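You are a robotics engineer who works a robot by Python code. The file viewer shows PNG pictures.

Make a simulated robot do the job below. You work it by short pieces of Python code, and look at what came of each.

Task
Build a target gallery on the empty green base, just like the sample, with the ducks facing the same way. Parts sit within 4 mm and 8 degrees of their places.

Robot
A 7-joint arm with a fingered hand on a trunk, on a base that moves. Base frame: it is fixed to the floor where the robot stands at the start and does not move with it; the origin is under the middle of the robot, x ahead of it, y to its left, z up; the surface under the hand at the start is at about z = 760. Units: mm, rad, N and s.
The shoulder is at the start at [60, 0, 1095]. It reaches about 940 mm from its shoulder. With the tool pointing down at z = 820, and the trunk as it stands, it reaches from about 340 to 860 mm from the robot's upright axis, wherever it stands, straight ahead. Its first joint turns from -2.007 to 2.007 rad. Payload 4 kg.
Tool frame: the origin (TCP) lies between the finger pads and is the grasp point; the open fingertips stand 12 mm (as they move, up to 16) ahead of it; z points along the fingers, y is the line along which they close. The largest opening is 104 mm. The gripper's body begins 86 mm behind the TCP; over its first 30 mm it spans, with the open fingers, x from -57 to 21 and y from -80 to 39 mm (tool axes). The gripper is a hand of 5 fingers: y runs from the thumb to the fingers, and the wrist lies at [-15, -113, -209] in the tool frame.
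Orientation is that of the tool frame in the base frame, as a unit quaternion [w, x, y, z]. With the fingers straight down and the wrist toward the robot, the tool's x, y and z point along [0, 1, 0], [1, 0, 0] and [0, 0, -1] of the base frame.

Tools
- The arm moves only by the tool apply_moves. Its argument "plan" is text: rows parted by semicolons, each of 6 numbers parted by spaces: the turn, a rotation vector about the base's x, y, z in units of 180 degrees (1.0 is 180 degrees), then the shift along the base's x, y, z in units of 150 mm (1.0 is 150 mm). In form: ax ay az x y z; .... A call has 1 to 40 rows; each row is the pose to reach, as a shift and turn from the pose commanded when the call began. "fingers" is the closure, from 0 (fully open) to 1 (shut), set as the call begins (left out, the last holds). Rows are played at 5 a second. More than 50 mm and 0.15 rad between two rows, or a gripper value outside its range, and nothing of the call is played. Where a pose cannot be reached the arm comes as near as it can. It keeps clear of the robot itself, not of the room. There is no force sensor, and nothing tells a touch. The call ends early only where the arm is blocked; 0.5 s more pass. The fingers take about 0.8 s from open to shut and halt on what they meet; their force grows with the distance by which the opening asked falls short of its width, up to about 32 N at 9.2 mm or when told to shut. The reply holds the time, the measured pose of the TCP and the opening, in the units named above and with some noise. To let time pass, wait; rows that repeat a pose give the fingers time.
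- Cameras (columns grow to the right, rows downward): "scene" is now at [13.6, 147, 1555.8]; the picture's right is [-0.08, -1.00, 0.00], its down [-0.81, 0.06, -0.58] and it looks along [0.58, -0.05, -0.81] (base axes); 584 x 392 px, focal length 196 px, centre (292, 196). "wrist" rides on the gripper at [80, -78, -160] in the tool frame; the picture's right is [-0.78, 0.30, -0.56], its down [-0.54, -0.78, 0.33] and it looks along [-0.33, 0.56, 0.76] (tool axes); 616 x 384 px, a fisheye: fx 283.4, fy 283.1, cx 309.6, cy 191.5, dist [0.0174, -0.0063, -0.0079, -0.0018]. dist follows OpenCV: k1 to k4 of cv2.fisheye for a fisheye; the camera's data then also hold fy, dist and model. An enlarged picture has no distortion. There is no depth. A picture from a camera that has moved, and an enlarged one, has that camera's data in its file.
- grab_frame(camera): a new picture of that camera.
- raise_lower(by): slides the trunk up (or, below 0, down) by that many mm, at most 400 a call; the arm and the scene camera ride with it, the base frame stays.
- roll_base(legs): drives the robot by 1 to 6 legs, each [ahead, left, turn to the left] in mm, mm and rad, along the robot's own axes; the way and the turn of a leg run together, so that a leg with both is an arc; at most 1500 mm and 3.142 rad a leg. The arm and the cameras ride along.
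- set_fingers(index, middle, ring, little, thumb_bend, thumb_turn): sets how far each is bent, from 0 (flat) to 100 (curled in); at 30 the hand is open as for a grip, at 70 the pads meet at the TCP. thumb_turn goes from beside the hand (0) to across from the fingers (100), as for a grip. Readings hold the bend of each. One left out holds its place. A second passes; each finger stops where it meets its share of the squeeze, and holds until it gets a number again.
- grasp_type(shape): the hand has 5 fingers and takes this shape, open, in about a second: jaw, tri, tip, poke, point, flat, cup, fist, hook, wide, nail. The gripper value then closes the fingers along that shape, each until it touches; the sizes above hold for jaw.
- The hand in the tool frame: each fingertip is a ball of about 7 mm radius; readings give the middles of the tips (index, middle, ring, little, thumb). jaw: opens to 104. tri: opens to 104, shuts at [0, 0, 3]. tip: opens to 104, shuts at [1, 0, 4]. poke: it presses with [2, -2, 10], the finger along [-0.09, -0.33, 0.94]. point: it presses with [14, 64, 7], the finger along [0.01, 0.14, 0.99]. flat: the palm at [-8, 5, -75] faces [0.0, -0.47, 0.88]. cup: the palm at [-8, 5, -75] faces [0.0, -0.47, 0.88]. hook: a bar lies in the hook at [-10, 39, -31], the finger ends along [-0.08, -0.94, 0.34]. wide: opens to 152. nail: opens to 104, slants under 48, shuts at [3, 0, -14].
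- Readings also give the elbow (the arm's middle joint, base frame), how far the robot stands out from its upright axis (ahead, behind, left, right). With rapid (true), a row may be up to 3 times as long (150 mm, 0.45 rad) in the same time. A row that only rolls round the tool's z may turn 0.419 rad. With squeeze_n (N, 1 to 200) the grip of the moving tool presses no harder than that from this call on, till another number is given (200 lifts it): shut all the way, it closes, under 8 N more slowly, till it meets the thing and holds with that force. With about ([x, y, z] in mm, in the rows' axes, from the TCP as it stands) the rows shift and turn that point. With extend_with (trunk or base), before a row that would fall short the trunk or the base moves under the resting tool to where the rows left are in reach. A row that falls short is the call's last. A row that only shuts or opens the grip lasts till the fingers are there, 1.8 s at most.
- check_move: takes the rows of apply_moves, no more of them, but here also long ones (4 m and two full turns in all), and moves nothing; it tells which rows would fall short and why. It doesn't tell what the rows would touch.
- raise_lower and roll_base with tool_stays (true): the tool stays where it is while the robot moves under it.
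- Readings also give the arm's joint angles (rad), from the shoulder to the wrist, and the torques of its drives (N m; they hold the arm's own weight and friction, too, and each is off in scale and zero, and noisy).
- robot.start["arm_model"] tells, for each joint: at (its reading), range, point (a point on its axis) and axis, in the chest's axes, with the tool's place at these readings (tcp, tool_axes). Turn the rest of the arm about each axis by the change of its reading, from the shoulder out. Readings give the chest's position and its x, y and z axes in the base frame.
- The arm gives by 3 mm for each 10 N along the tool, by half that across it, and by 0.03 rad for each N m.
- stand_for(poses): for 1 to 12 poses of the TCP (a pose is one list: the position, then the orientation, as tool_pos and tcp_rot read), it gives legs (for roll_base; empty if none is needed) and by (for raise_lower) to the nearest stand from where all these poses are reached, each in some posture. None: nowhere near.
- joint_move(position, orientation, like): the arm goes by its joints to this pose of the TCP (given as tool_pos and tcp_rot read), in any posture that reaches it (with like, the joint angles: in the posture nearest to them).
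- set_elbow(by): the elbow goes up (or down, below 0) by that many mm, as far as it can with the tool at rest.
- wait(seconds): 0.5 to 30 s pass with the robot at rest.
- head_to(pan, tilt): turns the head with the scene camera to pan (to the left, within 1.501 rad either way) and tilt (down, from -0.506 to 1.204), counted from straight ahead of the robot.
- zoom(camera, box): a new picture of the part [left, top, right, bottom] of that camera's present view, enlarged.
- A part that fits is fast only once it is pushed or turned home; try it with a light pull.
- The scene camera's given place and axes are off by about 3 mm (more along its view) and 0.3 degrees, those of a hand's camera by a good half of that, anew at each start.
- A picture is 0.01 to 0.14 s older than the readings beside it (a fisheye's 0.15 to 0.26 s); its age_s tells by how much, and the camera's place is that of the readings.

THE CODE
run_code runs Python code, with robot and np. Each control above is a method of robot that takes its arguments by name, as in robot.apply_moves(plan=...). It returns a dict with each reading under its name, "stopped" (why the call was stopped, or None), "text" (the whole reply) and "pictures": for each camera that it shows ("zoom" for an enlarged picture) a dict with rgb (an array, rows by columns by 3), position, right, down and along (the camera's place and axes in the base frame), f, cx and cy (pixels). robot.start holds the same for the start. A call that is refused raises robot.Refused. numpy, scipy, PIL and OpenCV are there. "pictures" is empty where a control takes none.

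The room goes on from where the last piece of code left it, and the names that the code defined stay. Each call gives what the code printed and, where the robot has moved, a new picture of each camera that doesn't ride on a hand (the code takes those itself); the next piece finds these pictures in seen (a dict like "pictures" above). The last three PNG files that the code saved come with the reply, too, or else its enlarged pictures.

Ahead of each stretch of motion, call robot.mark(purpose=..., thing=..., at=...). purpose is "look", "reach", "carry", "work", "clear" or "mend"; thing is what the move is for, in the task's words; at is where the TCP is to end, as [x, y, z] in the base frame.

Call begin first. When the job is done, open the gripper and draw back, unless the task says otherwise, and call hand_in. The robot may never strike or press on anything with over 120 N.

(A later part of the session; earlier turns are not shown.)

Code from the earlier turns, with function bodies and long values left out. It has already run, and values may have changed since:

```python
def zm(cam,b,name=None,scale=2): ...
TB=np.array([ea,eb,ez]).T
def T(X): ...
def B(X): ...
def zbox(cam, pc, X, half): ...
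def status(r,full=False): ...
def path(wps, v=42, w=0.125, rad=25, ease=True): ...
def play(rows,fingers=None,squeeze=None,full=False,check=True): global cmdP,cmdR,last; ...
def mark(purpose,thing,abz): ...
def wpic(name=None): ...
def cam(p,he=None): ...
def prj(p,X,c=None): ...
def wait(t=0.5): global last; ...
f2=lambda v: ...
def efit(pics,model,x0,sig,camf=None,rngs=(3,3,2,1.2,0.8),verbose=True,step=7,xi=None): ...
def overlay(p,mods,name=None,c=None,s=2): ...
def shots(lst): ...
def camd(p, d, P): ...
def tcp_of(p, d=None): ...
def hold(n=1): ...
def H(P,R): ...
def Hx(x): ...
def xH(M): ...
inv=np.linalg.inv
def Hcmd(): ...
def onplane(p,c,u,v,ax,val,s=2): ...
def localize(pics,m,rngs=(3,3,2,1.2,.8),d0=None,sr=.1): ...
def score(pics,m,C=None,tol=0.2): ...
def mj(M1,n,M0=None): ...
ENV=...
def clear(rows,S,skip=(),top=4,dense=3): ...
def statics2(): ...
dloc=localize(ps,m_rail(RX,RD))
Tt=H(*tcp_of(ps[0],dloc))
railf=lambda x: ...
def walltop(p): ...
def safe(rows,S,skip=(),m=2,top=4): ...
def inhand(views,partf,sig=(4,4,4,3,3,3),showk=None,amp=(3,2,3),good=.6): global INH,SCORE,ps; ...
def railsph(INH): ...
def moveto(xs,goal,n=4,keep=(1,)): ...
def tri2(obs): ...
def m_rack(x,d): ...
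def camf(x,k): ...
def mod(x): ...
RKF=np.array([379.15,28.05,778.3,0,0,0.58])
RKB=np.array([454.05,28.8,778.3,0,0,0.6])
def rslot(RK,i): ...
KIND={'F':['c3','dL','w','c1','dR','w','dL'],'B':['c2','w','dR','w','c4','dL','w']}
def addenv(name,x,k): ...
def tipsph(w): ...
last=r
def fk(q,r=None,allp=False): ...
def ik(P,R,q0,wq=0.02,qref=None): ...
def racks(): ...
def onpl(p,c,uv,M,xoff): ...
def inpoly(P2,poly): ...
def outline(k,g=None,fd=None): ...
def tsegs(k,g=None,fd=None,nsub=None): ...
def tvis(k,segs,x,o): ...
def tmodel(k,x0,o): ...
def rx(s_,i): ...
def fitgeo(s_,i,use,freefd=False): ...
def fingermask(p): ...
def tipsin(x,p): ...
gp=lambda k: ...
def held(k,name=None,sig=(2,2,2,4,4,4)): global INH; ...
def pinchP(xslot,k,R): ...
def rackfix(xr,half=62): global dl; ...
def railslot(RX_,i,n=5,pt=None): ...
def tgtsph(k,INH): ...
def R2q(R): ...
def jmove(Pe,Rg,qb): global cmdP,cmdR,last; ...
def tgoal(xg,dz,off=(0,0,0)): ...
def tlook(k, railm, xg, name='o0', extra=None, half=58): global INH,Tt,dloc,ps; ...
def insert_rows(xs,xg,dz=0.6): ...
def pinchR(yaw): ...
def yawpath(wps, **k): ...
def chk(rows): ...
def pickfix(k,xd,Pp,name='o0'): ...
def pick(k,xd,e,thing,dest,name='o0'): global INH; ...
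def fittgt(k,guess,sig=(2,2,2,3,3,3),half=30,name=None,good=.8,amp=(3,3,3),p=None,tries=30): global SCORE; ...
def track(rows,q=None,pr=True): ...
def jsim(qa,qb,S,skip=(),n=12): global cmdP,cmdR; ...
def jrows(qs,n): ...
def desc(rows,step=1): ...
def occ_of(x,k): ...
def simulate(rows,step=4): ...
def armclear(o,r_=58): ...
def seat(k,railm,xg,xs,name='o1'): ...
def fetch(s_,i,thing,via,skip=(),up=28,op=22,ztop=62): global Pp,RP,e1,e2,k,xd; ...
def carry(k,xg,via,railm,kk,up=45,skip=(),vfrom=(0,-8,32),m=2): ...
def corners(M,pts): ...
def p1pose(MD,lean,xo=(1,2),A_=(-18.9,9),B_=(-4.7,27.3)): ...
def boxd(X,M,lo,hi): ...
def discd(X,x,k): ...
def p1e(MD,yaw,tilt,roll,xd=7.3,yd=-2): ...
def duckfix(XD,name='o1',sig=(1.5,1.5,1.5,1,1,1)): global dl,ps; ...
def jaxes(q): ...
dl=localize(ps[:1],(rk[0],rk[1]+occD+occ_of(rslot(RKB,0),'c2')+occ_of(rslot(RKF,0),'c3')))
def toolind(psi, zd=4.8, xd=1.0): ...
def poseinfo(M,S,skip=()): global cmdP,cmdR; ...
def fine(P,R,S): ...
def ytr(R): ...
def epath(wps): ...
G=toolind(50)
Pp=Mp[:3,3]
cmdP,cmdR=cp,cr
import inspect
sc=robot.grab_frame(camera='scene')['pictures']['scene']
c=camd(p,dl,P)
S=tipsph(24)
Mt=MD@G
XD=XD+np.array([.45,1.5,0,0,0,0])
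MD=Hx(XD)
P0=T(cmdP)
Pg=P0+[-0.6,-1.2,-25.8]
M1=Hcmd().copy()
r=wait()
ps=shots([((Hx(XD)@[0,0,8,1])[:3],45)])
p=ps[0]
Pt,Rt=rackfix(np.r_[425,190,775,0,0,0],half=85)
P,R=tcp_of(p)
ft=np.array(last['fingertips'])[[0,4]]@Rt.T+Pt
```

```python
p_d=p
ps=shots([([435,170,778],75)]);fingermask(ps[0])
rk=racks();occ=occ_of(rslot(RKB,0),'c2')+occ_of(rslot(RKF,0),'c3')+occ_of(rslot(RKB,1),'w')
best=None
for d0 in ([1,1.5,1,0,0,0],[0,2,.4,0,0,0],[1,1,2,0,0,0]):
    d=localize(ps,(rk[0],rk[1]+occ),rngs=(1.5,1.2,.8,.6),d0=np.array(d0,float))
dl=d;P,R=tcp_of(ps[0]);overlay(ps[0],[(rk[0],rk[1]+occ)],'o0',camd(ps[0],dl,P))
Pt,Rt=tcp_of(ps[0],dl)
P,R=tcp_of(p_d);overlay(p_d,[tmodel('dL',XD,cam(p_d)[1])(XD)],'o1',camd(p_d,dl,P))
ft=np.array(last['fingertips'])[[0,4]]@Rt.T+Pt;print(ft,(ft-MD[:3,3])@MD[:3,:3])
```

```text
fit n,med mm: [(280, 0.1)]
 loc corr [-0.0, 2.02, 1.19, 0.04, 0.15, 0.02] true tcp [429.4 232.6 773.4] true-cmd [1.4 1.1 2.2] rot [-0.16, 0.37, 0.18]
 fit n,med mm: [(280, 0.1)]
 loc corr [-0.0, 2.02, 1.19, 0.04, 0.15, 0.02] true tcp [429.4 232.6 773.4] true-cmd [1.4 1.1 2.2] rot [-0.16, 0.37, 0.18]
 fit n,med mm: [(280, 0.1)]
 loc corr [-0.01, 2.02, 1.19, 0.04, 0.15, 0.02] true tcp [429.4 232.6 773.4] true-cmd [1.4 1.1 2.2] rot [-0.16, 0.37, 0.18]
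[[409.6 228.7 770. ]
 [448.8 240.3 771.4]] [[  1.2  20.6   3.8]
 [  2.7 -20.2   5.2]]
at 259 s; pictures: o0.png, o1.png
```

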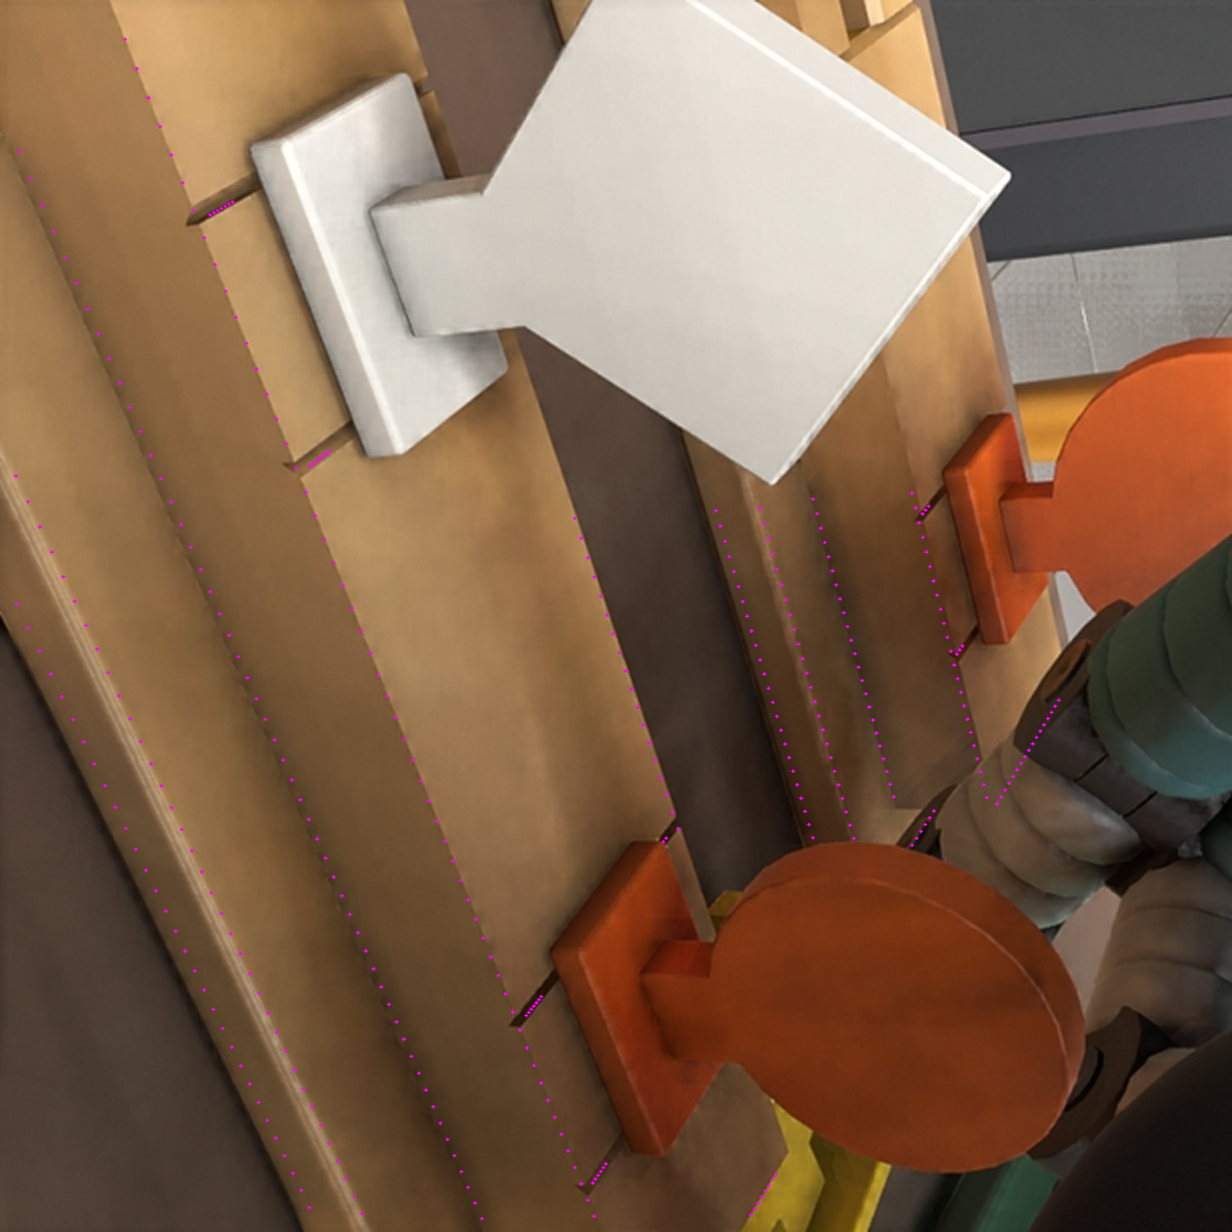

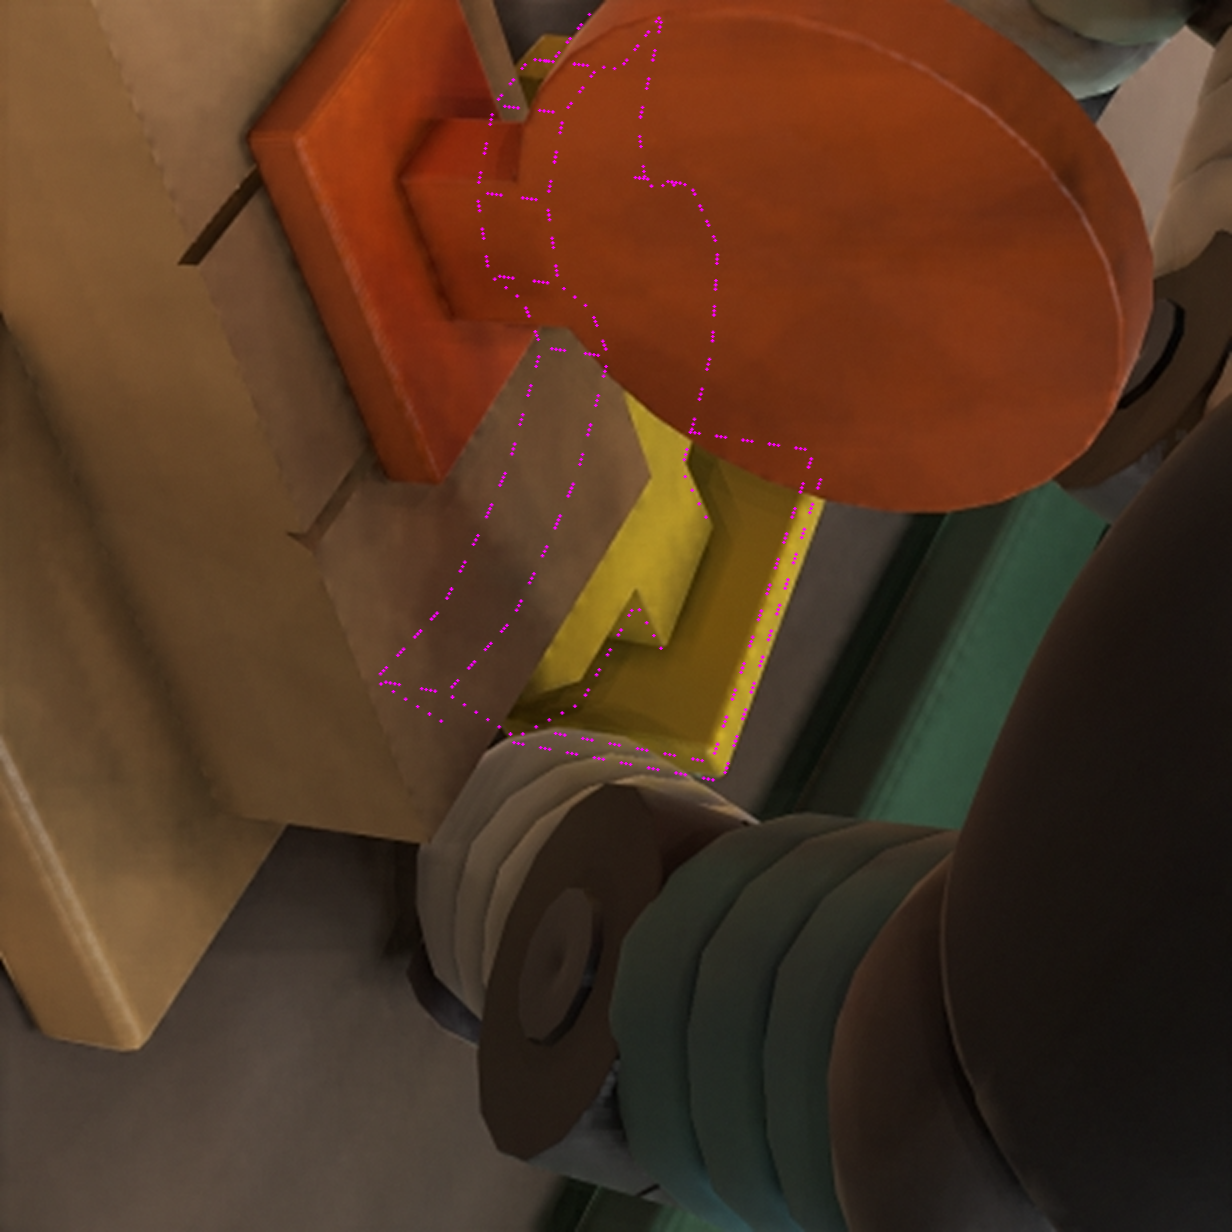

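```python
mark('mend','fallen duck',T(cmdP))
r=play(hold(1),fingers=1,squeeze=7);r=wait();status(r,True)
ps=shots([((Hx(XD)@[0,0,8,1])[:3],45)]);p_d=ps[0]
P,R=tcp_of(p_d);overlay(p_d,[tmodel('dL',XD,cam(p_d)[1])(XD)],'o1',camd(p_d,dl,P))
Pt,Rt=tcp_of(p_d,dl)
ft=np.array(last['fingertips'])[[0,4]]@Rt.T+Pt;print(ft,(ft-MD[:3,3])@MD[:3,:3])
```

```text
t 259.8 pos [428.6 232.3 771.9] off [0.6 0.8 0.8] rot off [-0.16, 0.05, 0.17] w 14.1 stopped None
t 260.3 pos [428.4 232.5 772.2] off [0.4 0.9 1.1] rot off [-0.18, 0.09, 0.01] w 13.4 stopped None
 tips [[0.3, 13.4, 3.9], [-8.3, -3.3, -52.5], [-24.6, -5.1, -61.5], [-35.6, -7.0, -67.3], [0.3, -16.0, 2.9]] bend [64.0, 97.0, 99.0, 100.0, 64.0, 100.0] 
 q [-0.375, 1.391, -0.846, 1.292, 0.827, 1.752, 1.991] tq [0.36, -20.07, -5.58, -1.91, -0.41, 0.69, 0.12] elbow [ 350.   352.4 1156.2]
[[415.9 230.3 770.5]
 [444.  239.1 771. ]] [[  1.7  14.1   4.4]
 [  2.3 -15.3   4.9]]
at 260 s; pictures: scene, o1.png
```

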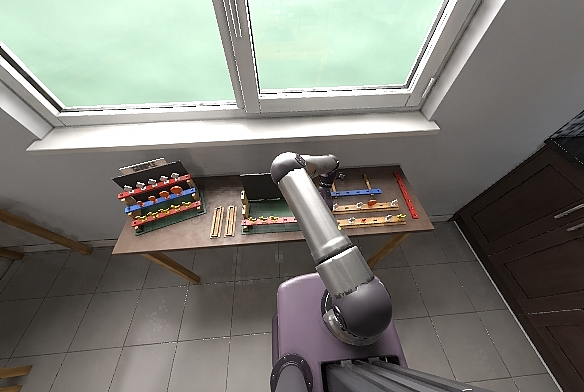

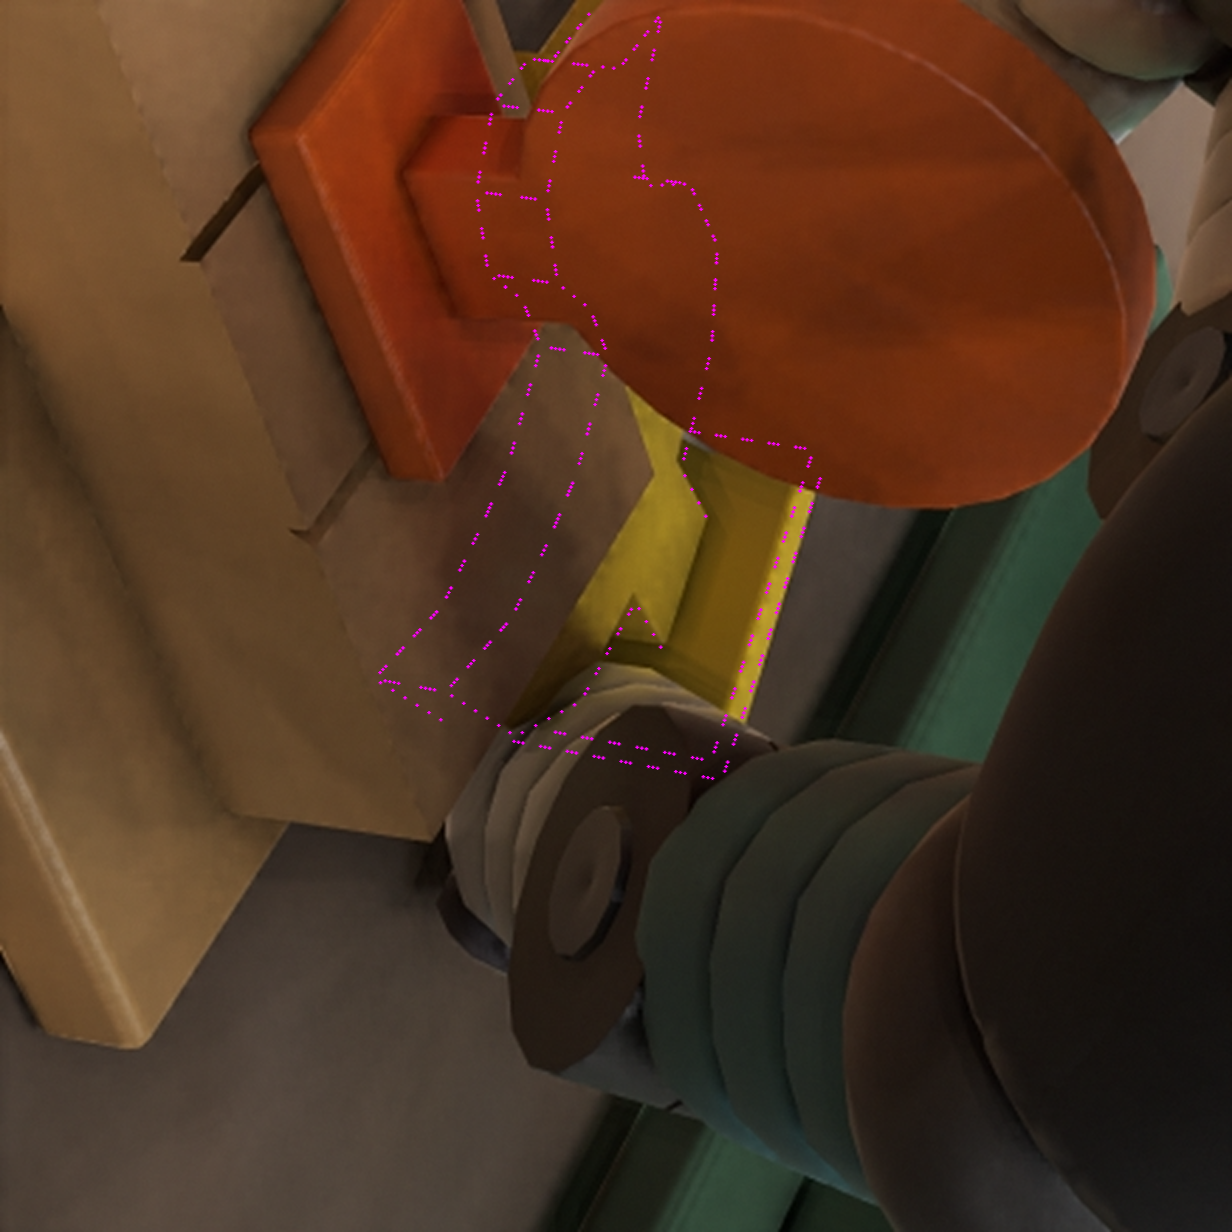

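```python
INH=inv(H(Pt,Rt))@MD
P1=T(cmdP);R_=cmdR
mark('mend','fallen duck',P1+[0,3,50])
r=play([(B(P1+[0,min(3,z*.3),z]),R_) for z in (1.5,4,9,16,24,32,40,46,50)]);r=wait();status(r,True)
x,p=held('dL','o0',sig=(2,2,2,6,6,6));print(SCORE)
```

```text
t 262.5 pos [426.8 233.7 820.6] off [-1.2 -0.8 -0.5] rot off [0.13, 0.07, 0.14] w 13.4 stopped None
t 263.0 pos [426.8 233.7 820.7] off [-1.2 -0.8 -0.4] rot off [0.21, 0.31, 0.04] w 13.4 stopped None
 tips [[0.3, 13.4, 3.9], [-8.3, -3.3, -52.5], [-24.6, -5.1, -61.5], [-35.6, -7.0, -67.3], [0.3, -16.0, 2.9]] bend [64.0, 97.0, 99.0, 100.0, 64.0, 100.0] 
 q [-0.408, 1.29, -0.887, 1.347, 0.784, 1.812, 1.981] tq [0.18, -19.96, -5.8, -2.68, -0.37, 0.95, 0.06] elbow [ 337.4  361.  1193. ]
 score 0.79 try 0 held [426.63, 239.19, 814.12, 78.39, -58.1, 85.97] chg [-0.02, -0.51, -0.15, 1.44, -2.38, -0.08] tips [[2.4, 13.9, 3.8], [2.3, -15.6, 4.4]]
0.7909836065573771
at 263 s; pictures: scene, o0.png
```

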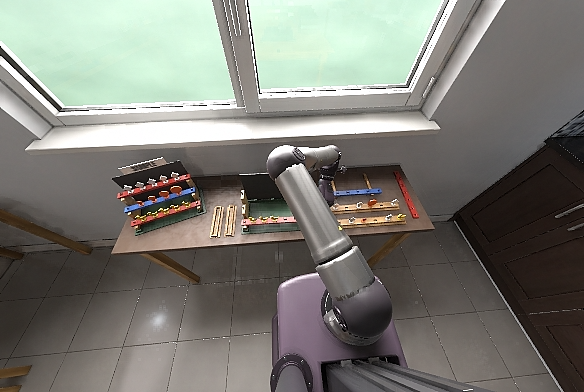

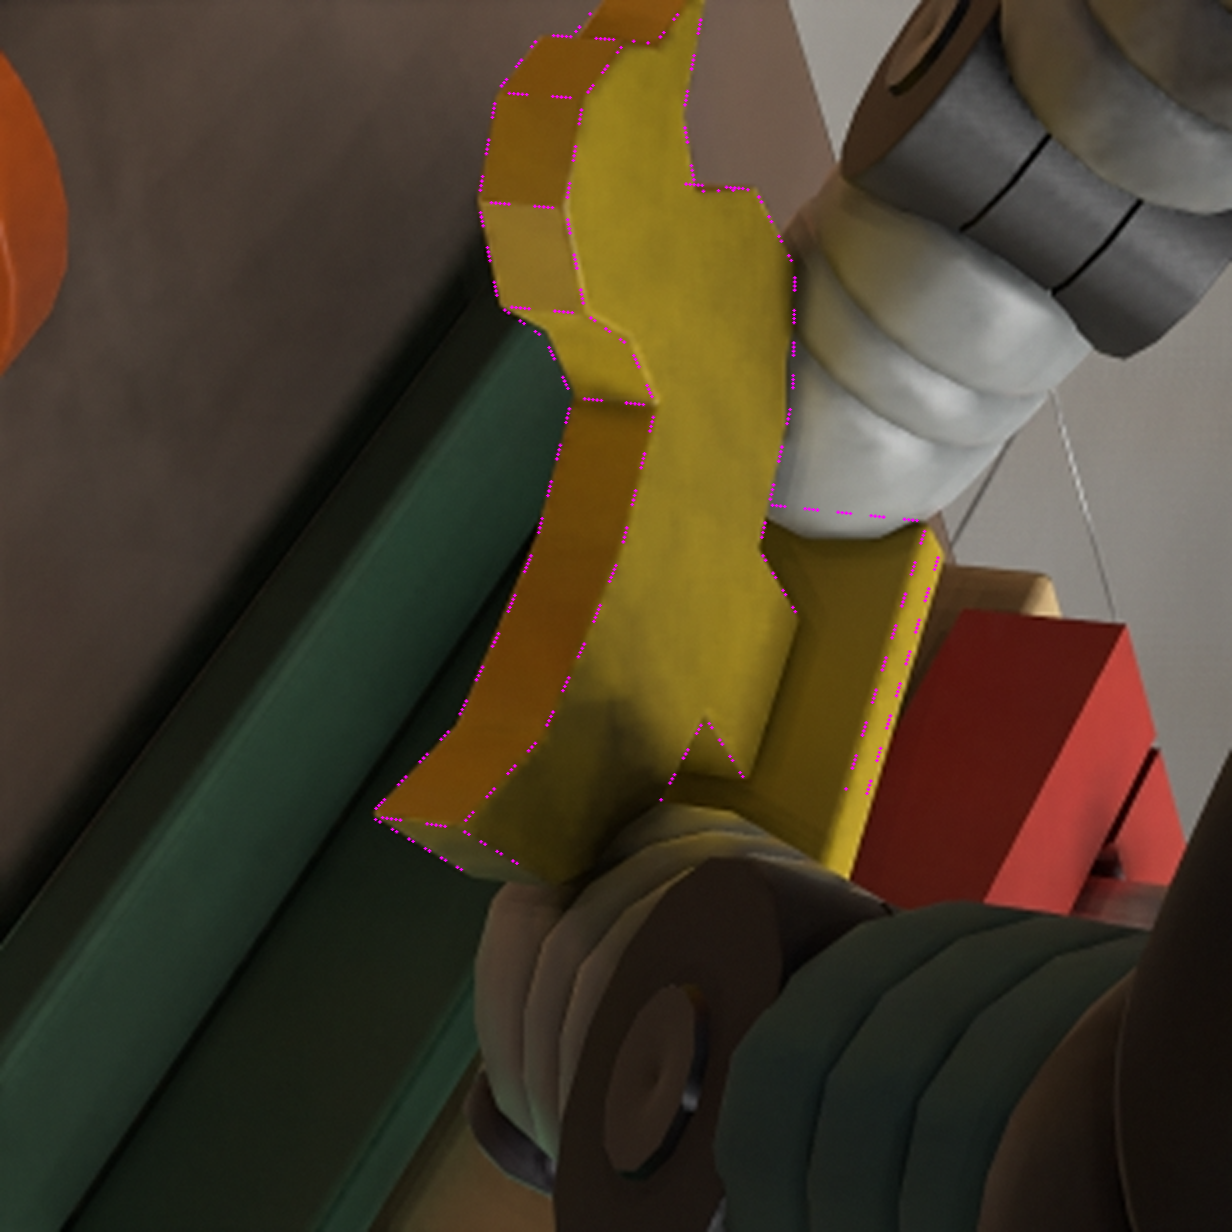

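```python
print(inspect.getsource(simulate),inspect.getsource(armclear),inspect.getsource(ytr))
print({k:(np.round(v[0]).tolist(),np.round(v[1]).tolist()) for k,v in ENV.items()})
xg=rx('F',4);print(xg)
Mg=Hx(xg+[0,0,14.5,0,0,0])@inv(INH);Eq=np.array(ytr(Mg[:3,:3]));print(Mg[:3,3],Eq)
Ep=np.array(ytr(TB.T@cmdR));P0=T(cmdP)
wps=epath([(P0,Ep),([425,205,870],Ep*[1,1,.8]),([390,20,860],Eq*[1,1,.7]),(Mg[:3,3]+[0,0,25],Eq),(Mg[:3,3],Eq)])
rows=path(wps,v=40,w=0.13,rad=30)
S=np.vstack([tipsph(16),tgtsph('dL',INH)])
clear(rows,S,top=7);o=simulate(rows);print(len(rows),armclear(o));chk(rows)
```

```text
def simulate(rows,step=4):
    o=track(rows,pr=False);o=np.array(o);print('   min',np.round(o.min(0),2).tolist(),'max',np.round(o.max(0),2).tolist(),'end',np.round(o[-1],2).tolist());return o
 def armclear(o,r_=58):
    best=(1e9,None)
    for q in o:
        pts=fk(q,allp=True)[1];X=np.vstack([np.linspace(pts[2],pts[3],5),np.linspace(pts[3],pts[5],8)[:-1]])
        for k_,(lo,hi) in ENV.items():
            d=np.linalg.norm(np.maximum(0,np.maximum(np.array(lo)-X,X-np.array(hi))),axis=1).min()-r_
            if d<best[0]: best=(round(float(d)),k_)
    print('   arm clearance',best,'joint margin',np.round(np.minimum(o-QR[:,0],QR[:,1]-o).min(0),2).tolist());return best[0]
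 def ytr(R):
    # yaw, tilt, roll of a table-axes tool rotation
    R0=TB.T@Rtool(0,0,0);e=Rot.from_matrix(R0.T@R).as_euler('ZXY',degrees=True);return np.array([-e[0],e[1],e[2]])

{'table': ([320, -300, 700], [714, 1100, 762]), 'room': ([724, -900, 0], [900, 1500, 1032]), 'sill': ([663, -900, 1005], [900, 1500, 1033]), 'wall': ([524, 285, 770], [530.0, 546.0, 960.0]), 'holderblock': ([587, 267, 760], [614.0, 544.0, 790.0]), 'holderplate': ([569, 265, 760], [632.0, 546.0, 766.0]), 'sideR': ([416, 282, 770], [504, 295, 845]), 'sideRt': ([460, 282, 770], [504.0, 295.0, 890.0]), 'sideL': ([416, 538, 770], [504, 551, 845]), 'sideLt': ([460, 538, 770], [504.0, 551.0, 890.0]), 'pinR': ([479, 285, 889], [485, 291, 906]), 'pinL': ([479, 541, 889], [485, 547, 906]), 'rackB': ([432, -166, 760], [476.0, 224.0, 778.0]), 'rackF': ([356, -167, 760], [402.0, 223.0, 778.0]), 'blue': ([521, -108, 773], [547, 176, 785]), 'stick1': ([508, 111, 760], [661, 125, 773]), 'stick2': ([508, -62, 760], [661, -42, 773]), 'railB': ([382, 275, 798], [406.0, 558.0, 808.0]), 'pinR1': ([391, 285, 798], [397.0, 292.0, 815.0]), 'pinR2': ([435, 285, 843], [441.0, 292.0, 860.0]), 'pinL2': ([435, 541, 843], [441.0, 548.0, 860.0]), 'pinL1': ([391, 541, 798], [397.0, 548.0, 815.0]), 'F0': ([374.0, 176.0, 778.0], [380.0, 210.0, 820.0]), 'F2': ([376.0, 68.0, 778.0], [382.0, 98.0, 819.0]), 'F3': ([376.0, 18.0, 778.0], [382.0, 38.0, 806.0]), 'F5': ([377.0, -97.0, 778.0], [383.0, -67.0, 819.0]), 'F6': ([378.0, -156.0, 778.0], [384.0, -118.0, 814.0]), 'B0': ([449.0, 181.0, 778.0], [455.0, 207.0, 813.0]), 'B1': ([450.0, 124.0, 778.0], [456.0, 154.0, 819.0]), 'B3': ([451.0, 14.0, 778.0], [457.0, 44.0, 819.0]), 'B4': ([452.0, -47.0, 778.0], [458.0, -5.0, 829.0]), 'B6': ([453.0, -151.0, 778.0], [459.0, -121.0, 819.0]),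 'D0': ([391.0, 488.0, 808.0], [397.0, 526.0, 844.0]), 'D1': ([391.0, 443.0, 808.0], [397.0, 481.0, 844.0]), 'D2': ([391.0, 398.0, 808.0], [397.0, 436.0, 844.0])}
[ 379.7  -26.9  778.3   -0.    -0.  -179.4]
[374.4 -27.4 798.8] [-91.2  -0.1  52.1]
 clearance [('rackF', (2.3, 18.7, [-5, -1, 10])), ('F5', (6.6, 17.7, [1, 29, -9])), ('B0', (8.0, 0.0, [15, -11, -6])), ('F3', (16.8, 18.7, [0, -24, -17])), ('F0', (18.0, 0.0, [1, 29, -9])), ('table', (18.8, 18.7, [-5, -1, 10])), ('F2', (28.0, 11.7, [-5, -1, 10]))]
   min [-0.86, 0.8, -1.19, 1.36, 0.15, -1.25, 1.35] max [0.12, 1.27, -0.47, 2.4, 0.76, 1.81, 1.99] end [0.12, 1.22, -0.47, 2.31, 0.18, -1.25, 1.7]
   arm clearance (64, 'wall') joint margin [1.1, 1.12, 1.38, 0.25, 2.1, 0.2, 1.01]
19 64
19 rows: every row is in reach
at 263 s; pictures: scene
```

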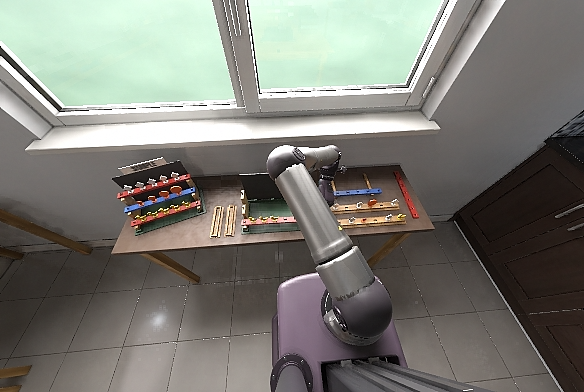

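```python
mark('mend','fallen duck',Mg[:3,3])
r=play(rows);r=wait();status(r,True)
x,p=held('dL','o0',sig=(2,2,2,6,6,6));print(SCORE)
W=wpic('o2')
```

```text
t 267.3 pos [375.9 -27.6 798.6] off [ 1.4 -0.3 -0.2] rot off [-0.02, 0.1, -0.21] w 15.9 stopped None
t 267.8 pos [375.9 -27.7 798.6] off [ 1.4 -0.4 -0.2] rot off [0.02, 0.21, -0.32] w 16.0 stopped None
 tips [[0.9, 13.3, 2.8], [-7.1, -2.9, -55.1], [-24.6, -5.3, -61.4], [-37.1, -6.9, -66.7], [-0.1, -14.9, 2.8]] bend [66.0, 98.0, 100.0, 100.0, 64.0, 100.0] 
 q [0.15, 1.21, -0.433, 2.306, 0.188, -1.248, 1.662] tq [0.0, -15.92, -3.75, 1.67, 0.61, -0.98, -0.01] elbow [ 354.5  178.  1218.3]
 score 0.83 try 0 held [378.51, -28.07, 791.5, -4.64, 6.52, -179.23] chg [-0.81, -0.9, -0.92, -4.17, 6.79, 0.36] tips [[2.4, 12.4, 6.7], [2.0, -15.7, 3.8]]
0.8280542986425339
at 268 s; pictures: scene, o0.png, o2.png
```

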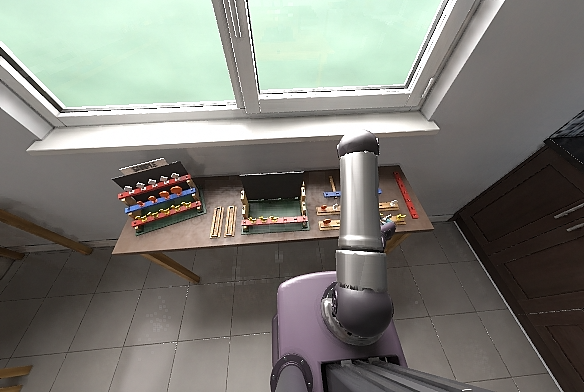

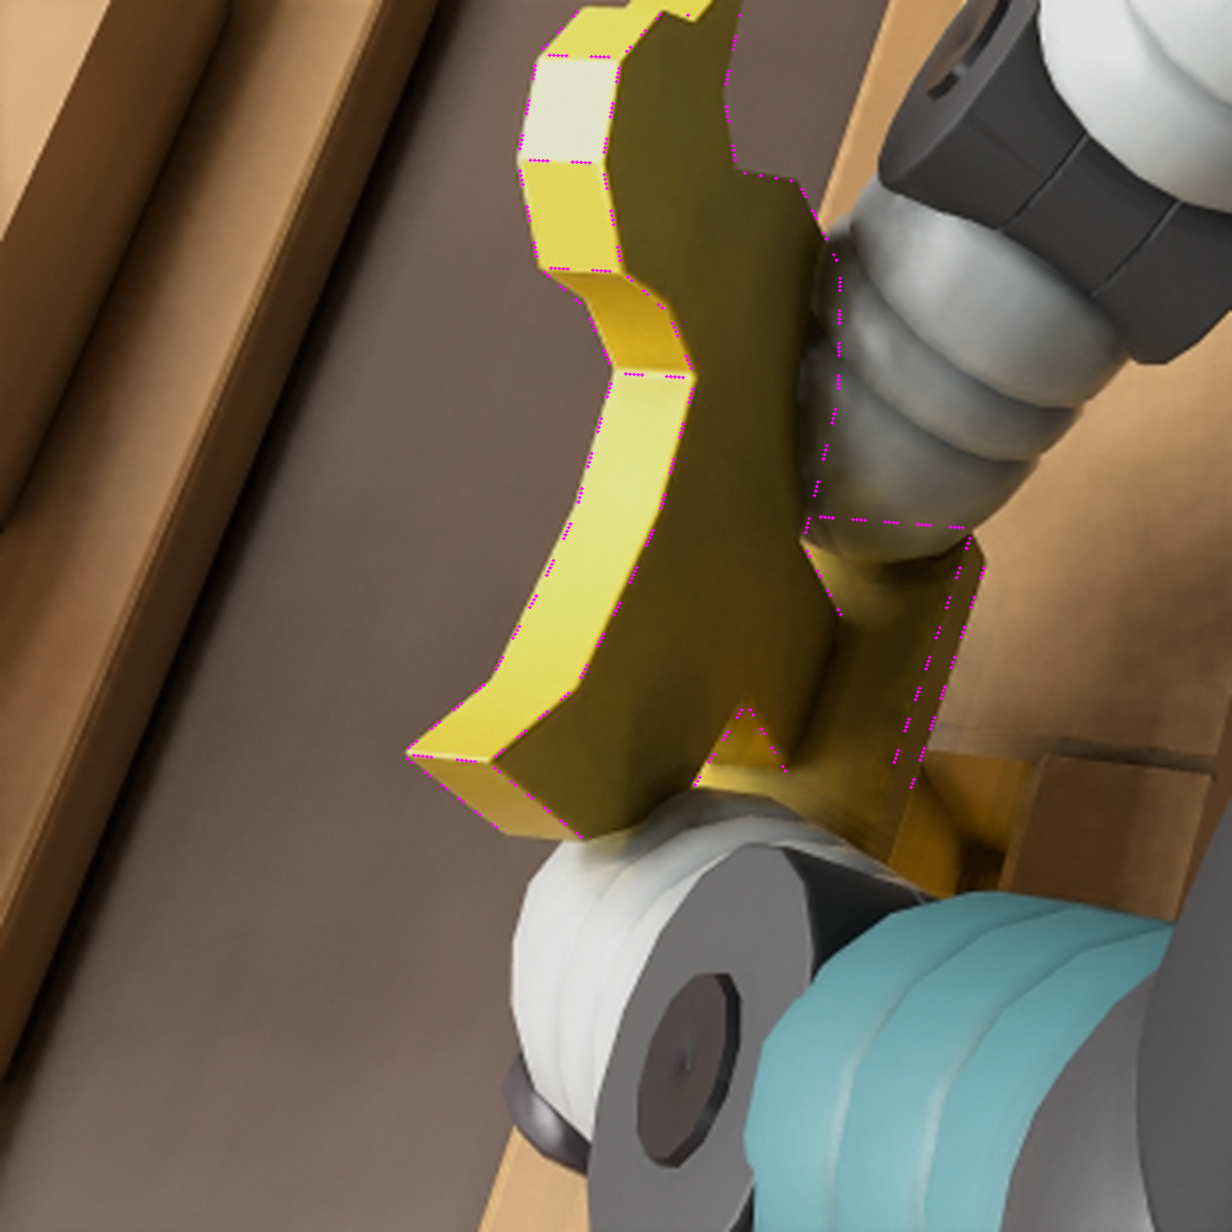

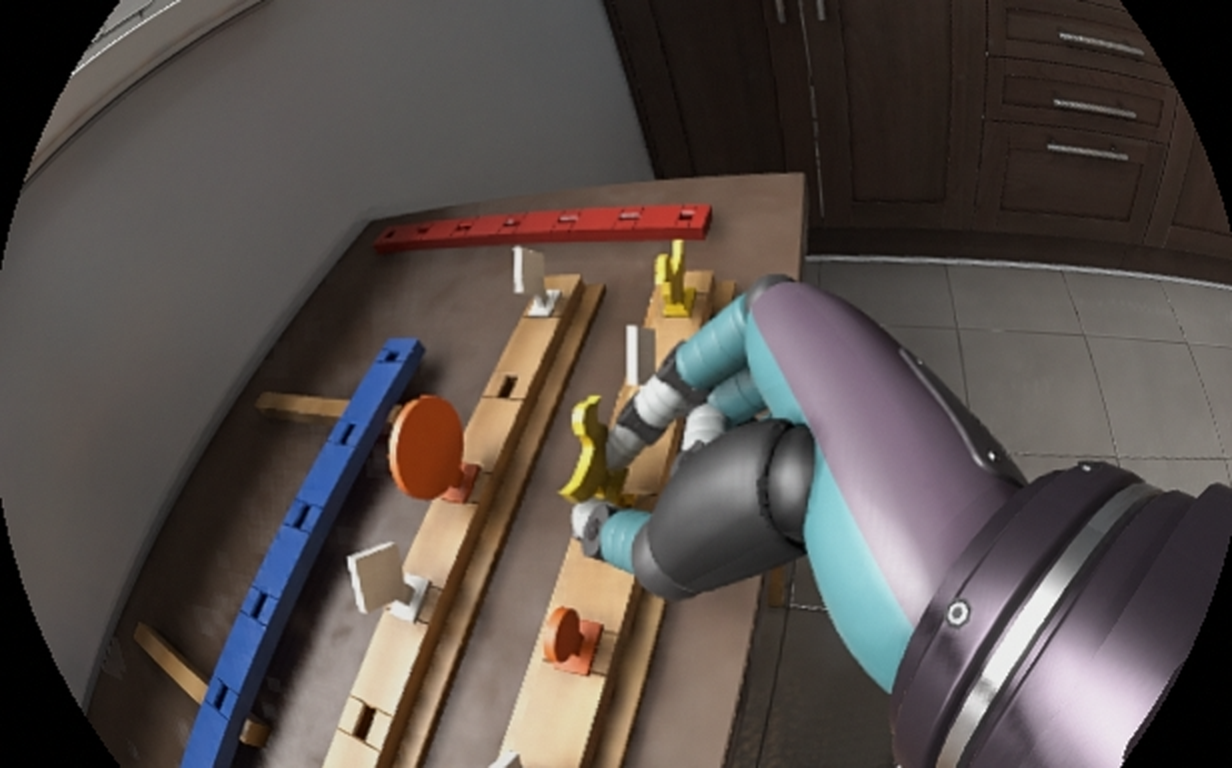

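```python
def rlook(k,xg,name='o0',d0=None):
    global INH,ps,dloc,Tt
    x,p=held(k,'o1',sig=(2,2,2,6,6,6))
    ps=shots([(xg[:3]+[30,0,0],80)]);fingermask(ps[0])
    rk=racks();occ=occ_of(x,k)+sum([occ_of(rslot(RKB,i),KIND['B'][i]) for i in (1,3,4,6)],[])+sum([occ_of(rslot(RKF,i),KIND['F'][i]) for i in (2,3,5,6)],[])
    dloc=localize(ps,(rk[0],rk[1]+occ),d0=d0);Tt=H(*tcp_of(ps[0],dloc));xs=xH(Tt@INH)
    rel=xH(inv(Hx(xg))@Hx(xs));tab=(inv(Hx(xg))@Hx(xs)@[0,0,-8,1])[:3];print(' rel',f2(rel),'tab',f2(tab))
    P,R=tcp_of(ps[0]);c=camd(ps[0],dloc,P);overlay(ps[0],[(rk[0],rk[1]+occ),tmodel(k,xs,c[1])(xs)],name,c)
    return xs
xs=rlook('dL',xg)
```

```text
score 0.85 try 0 held [378.59, -28.13, 791.39, -4.6, 6.47, -179.26] chg [0.08, -0.07, -0.11, 0.05, -0.05, -0.03] tips [[2.5, 12.3, 6.8], [2.1, -15.8, 3.9]]
 fit n,med mm: [(439, 0.21)]
 loc corr [3.26, -1.68, -8.63, 0.06, 0.08, -0.07] true tcp [377.4 -29.2 789.8] true-cmd [ 2.9 -1.9 -9. ] rot [-0.11, 0.39, -0.23]
 rel [-2.1, 2.89, 4.45, -4.21, -3.0, -0.09] tab [-1.68, 2.3, -3.51]
at 268 s; pictures: o1.png, o0.png
```

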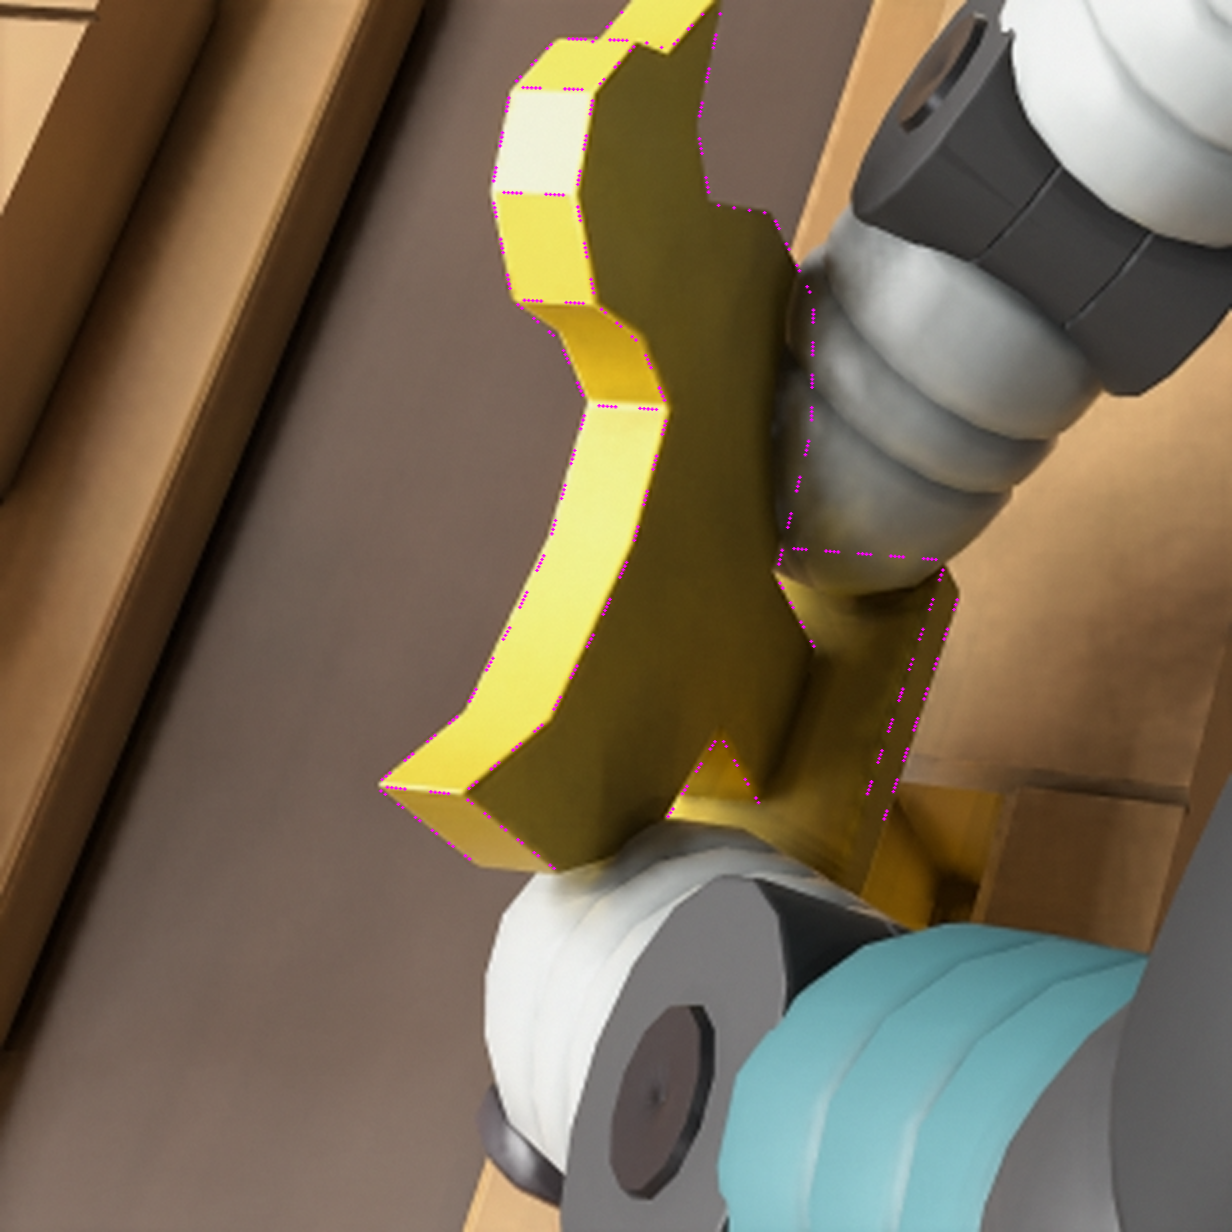

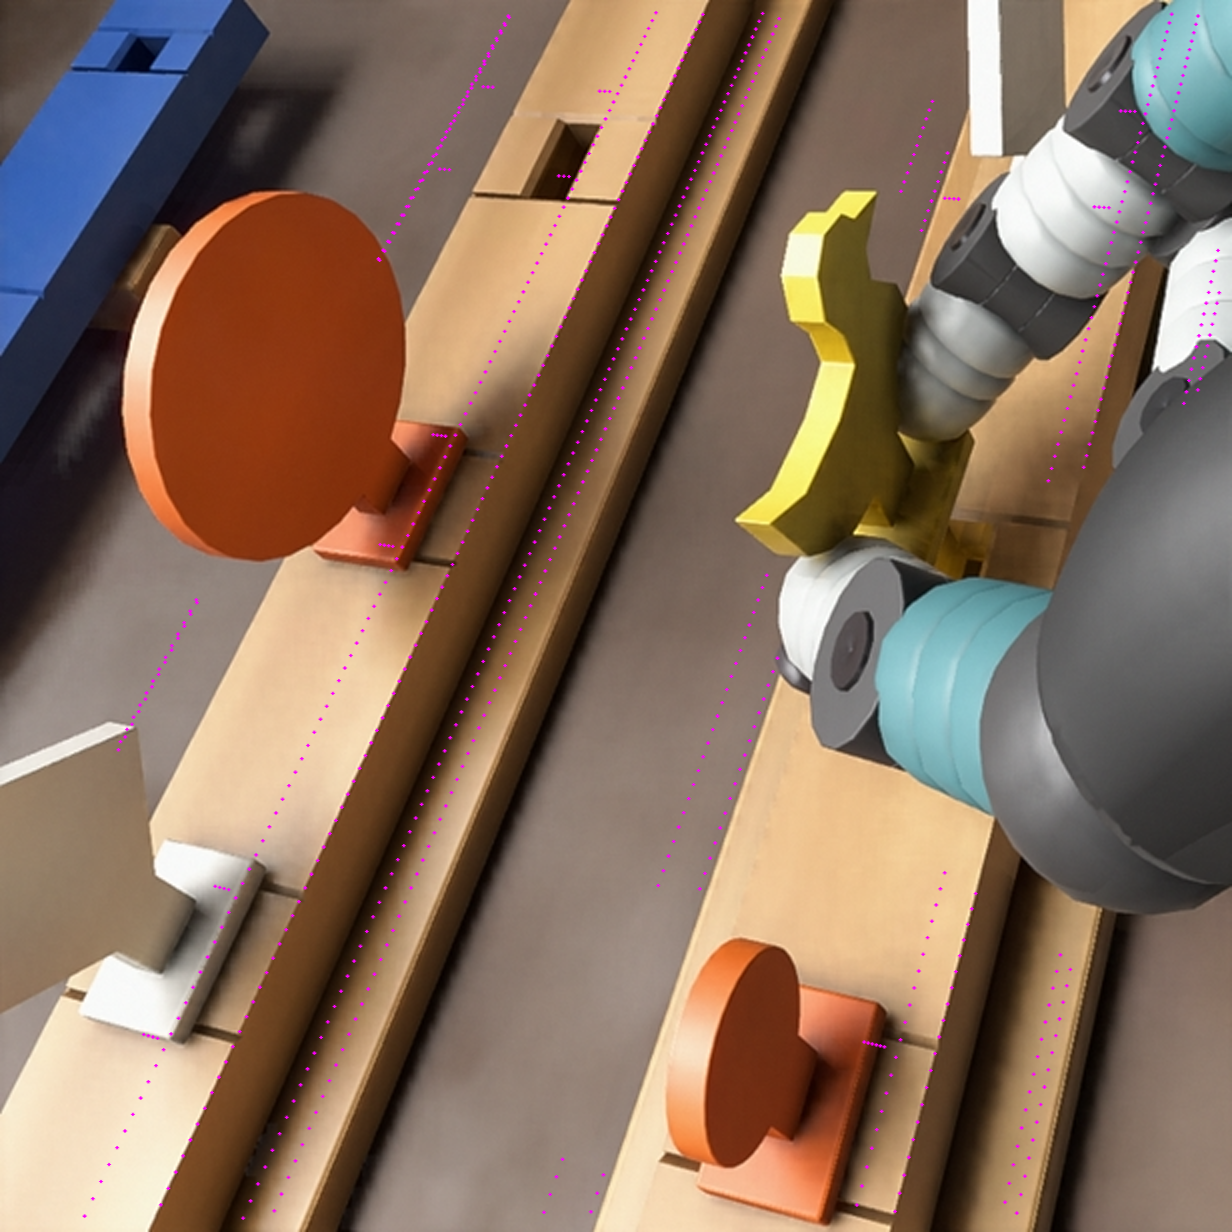

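```python
def mloc(pics,m,amp=3.0,n=14,sr=.1,good=.62):
    P,R=tcp_of(pics[0]);rs=np.random.RandomState(3);best=None
    for i in range(n):
        d0=np.r_[rs.uniform(-1,1,3)*amp*(i>0),0,0,0]
        d,sd=efit(pics,lambda x:m,np.zeros(6),[2,2,2,sr,sr,sr],lambda x,k:camd(pics[k],x,P),rngs=(2,1.5,1.2,.8),xi=d0,verbose=False)
        s=score(pics,m,[camd(p,d,P) for p in pics])
        if best is None or s>best[0]: best=(s,d,i)
        if s>good: break
    print(' loc score %.2f try %d'%(best[0],best[2]),end='')
    return localize(pics,m,rngs=(1,.8,.6),d0=best[1],sr=sr)
def rlook(k,xg,name='o0',d0=None):
    global INH,ps,dloc,Tt
    x,p=held(k,'o1',sig=(2,2,2,6,6,6))
    ps=shots([(xg[:3]+[30,0,0],80)]);fingermask(ps[0])
    rk=racks();occ=occ_of(x,k)+sum([occ_of(rslot(RKB,i),KIND['B'][i]) for i in (1,3,4,6)],[])+sum([occ_of(rslot(RKF,i),KIND['F'][i]) for i in (2,3,5,6)],[])
    dloc=mloc(ps,(rk[0],rk[1]+occ));Tt=H(*tcp_of(ps[0],dloc));xs=xH(Tt@INH)
    rel=xH(inv(Hx(xg))@Hx(xs));tab=(inv(Hx(xg))@Hx(xs)@[0,0,-8,1])[:3];print(' rel',f2(rel),'tab',f2(tab))
    P,R=tcp_of(ps[0]);c=camd(ps[0],dloc,P);overlay(ps[0],[(rk[0],rk[1]+occ),tmodel(k,xs,c[1])(xs)],name,c)
    return xs
xs=rlook('dL',xg)
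```

```text
score 0.85 try 0 held [378.63, -28.19, 791.34, -4.57, 6.37, -179.29] chg [0.04, -0.06, -0.05, 0.03, -0.1, -0.02] tips [[2.5, 12.2, 6.9], [2.1, -15.8, 3.9]]
 loc score 0.48 try 10 fit n,med mm: [(691, 0.12)]
 loc corr [3.38, 1.52, 1.7, 0.09, -0.12, -0.08] true tcp [377.5 -26.  800.1] true-cmd [3.  1.3 1.3] rot [-0.08, 0.18, -0.24]
 rel [-2.31, -0.26, 14.76, -4.18, -2.78, -0.11] tab [-1.93, -0.84, 6.79]
at 268 s; pictures: o1.png, o0.png
```

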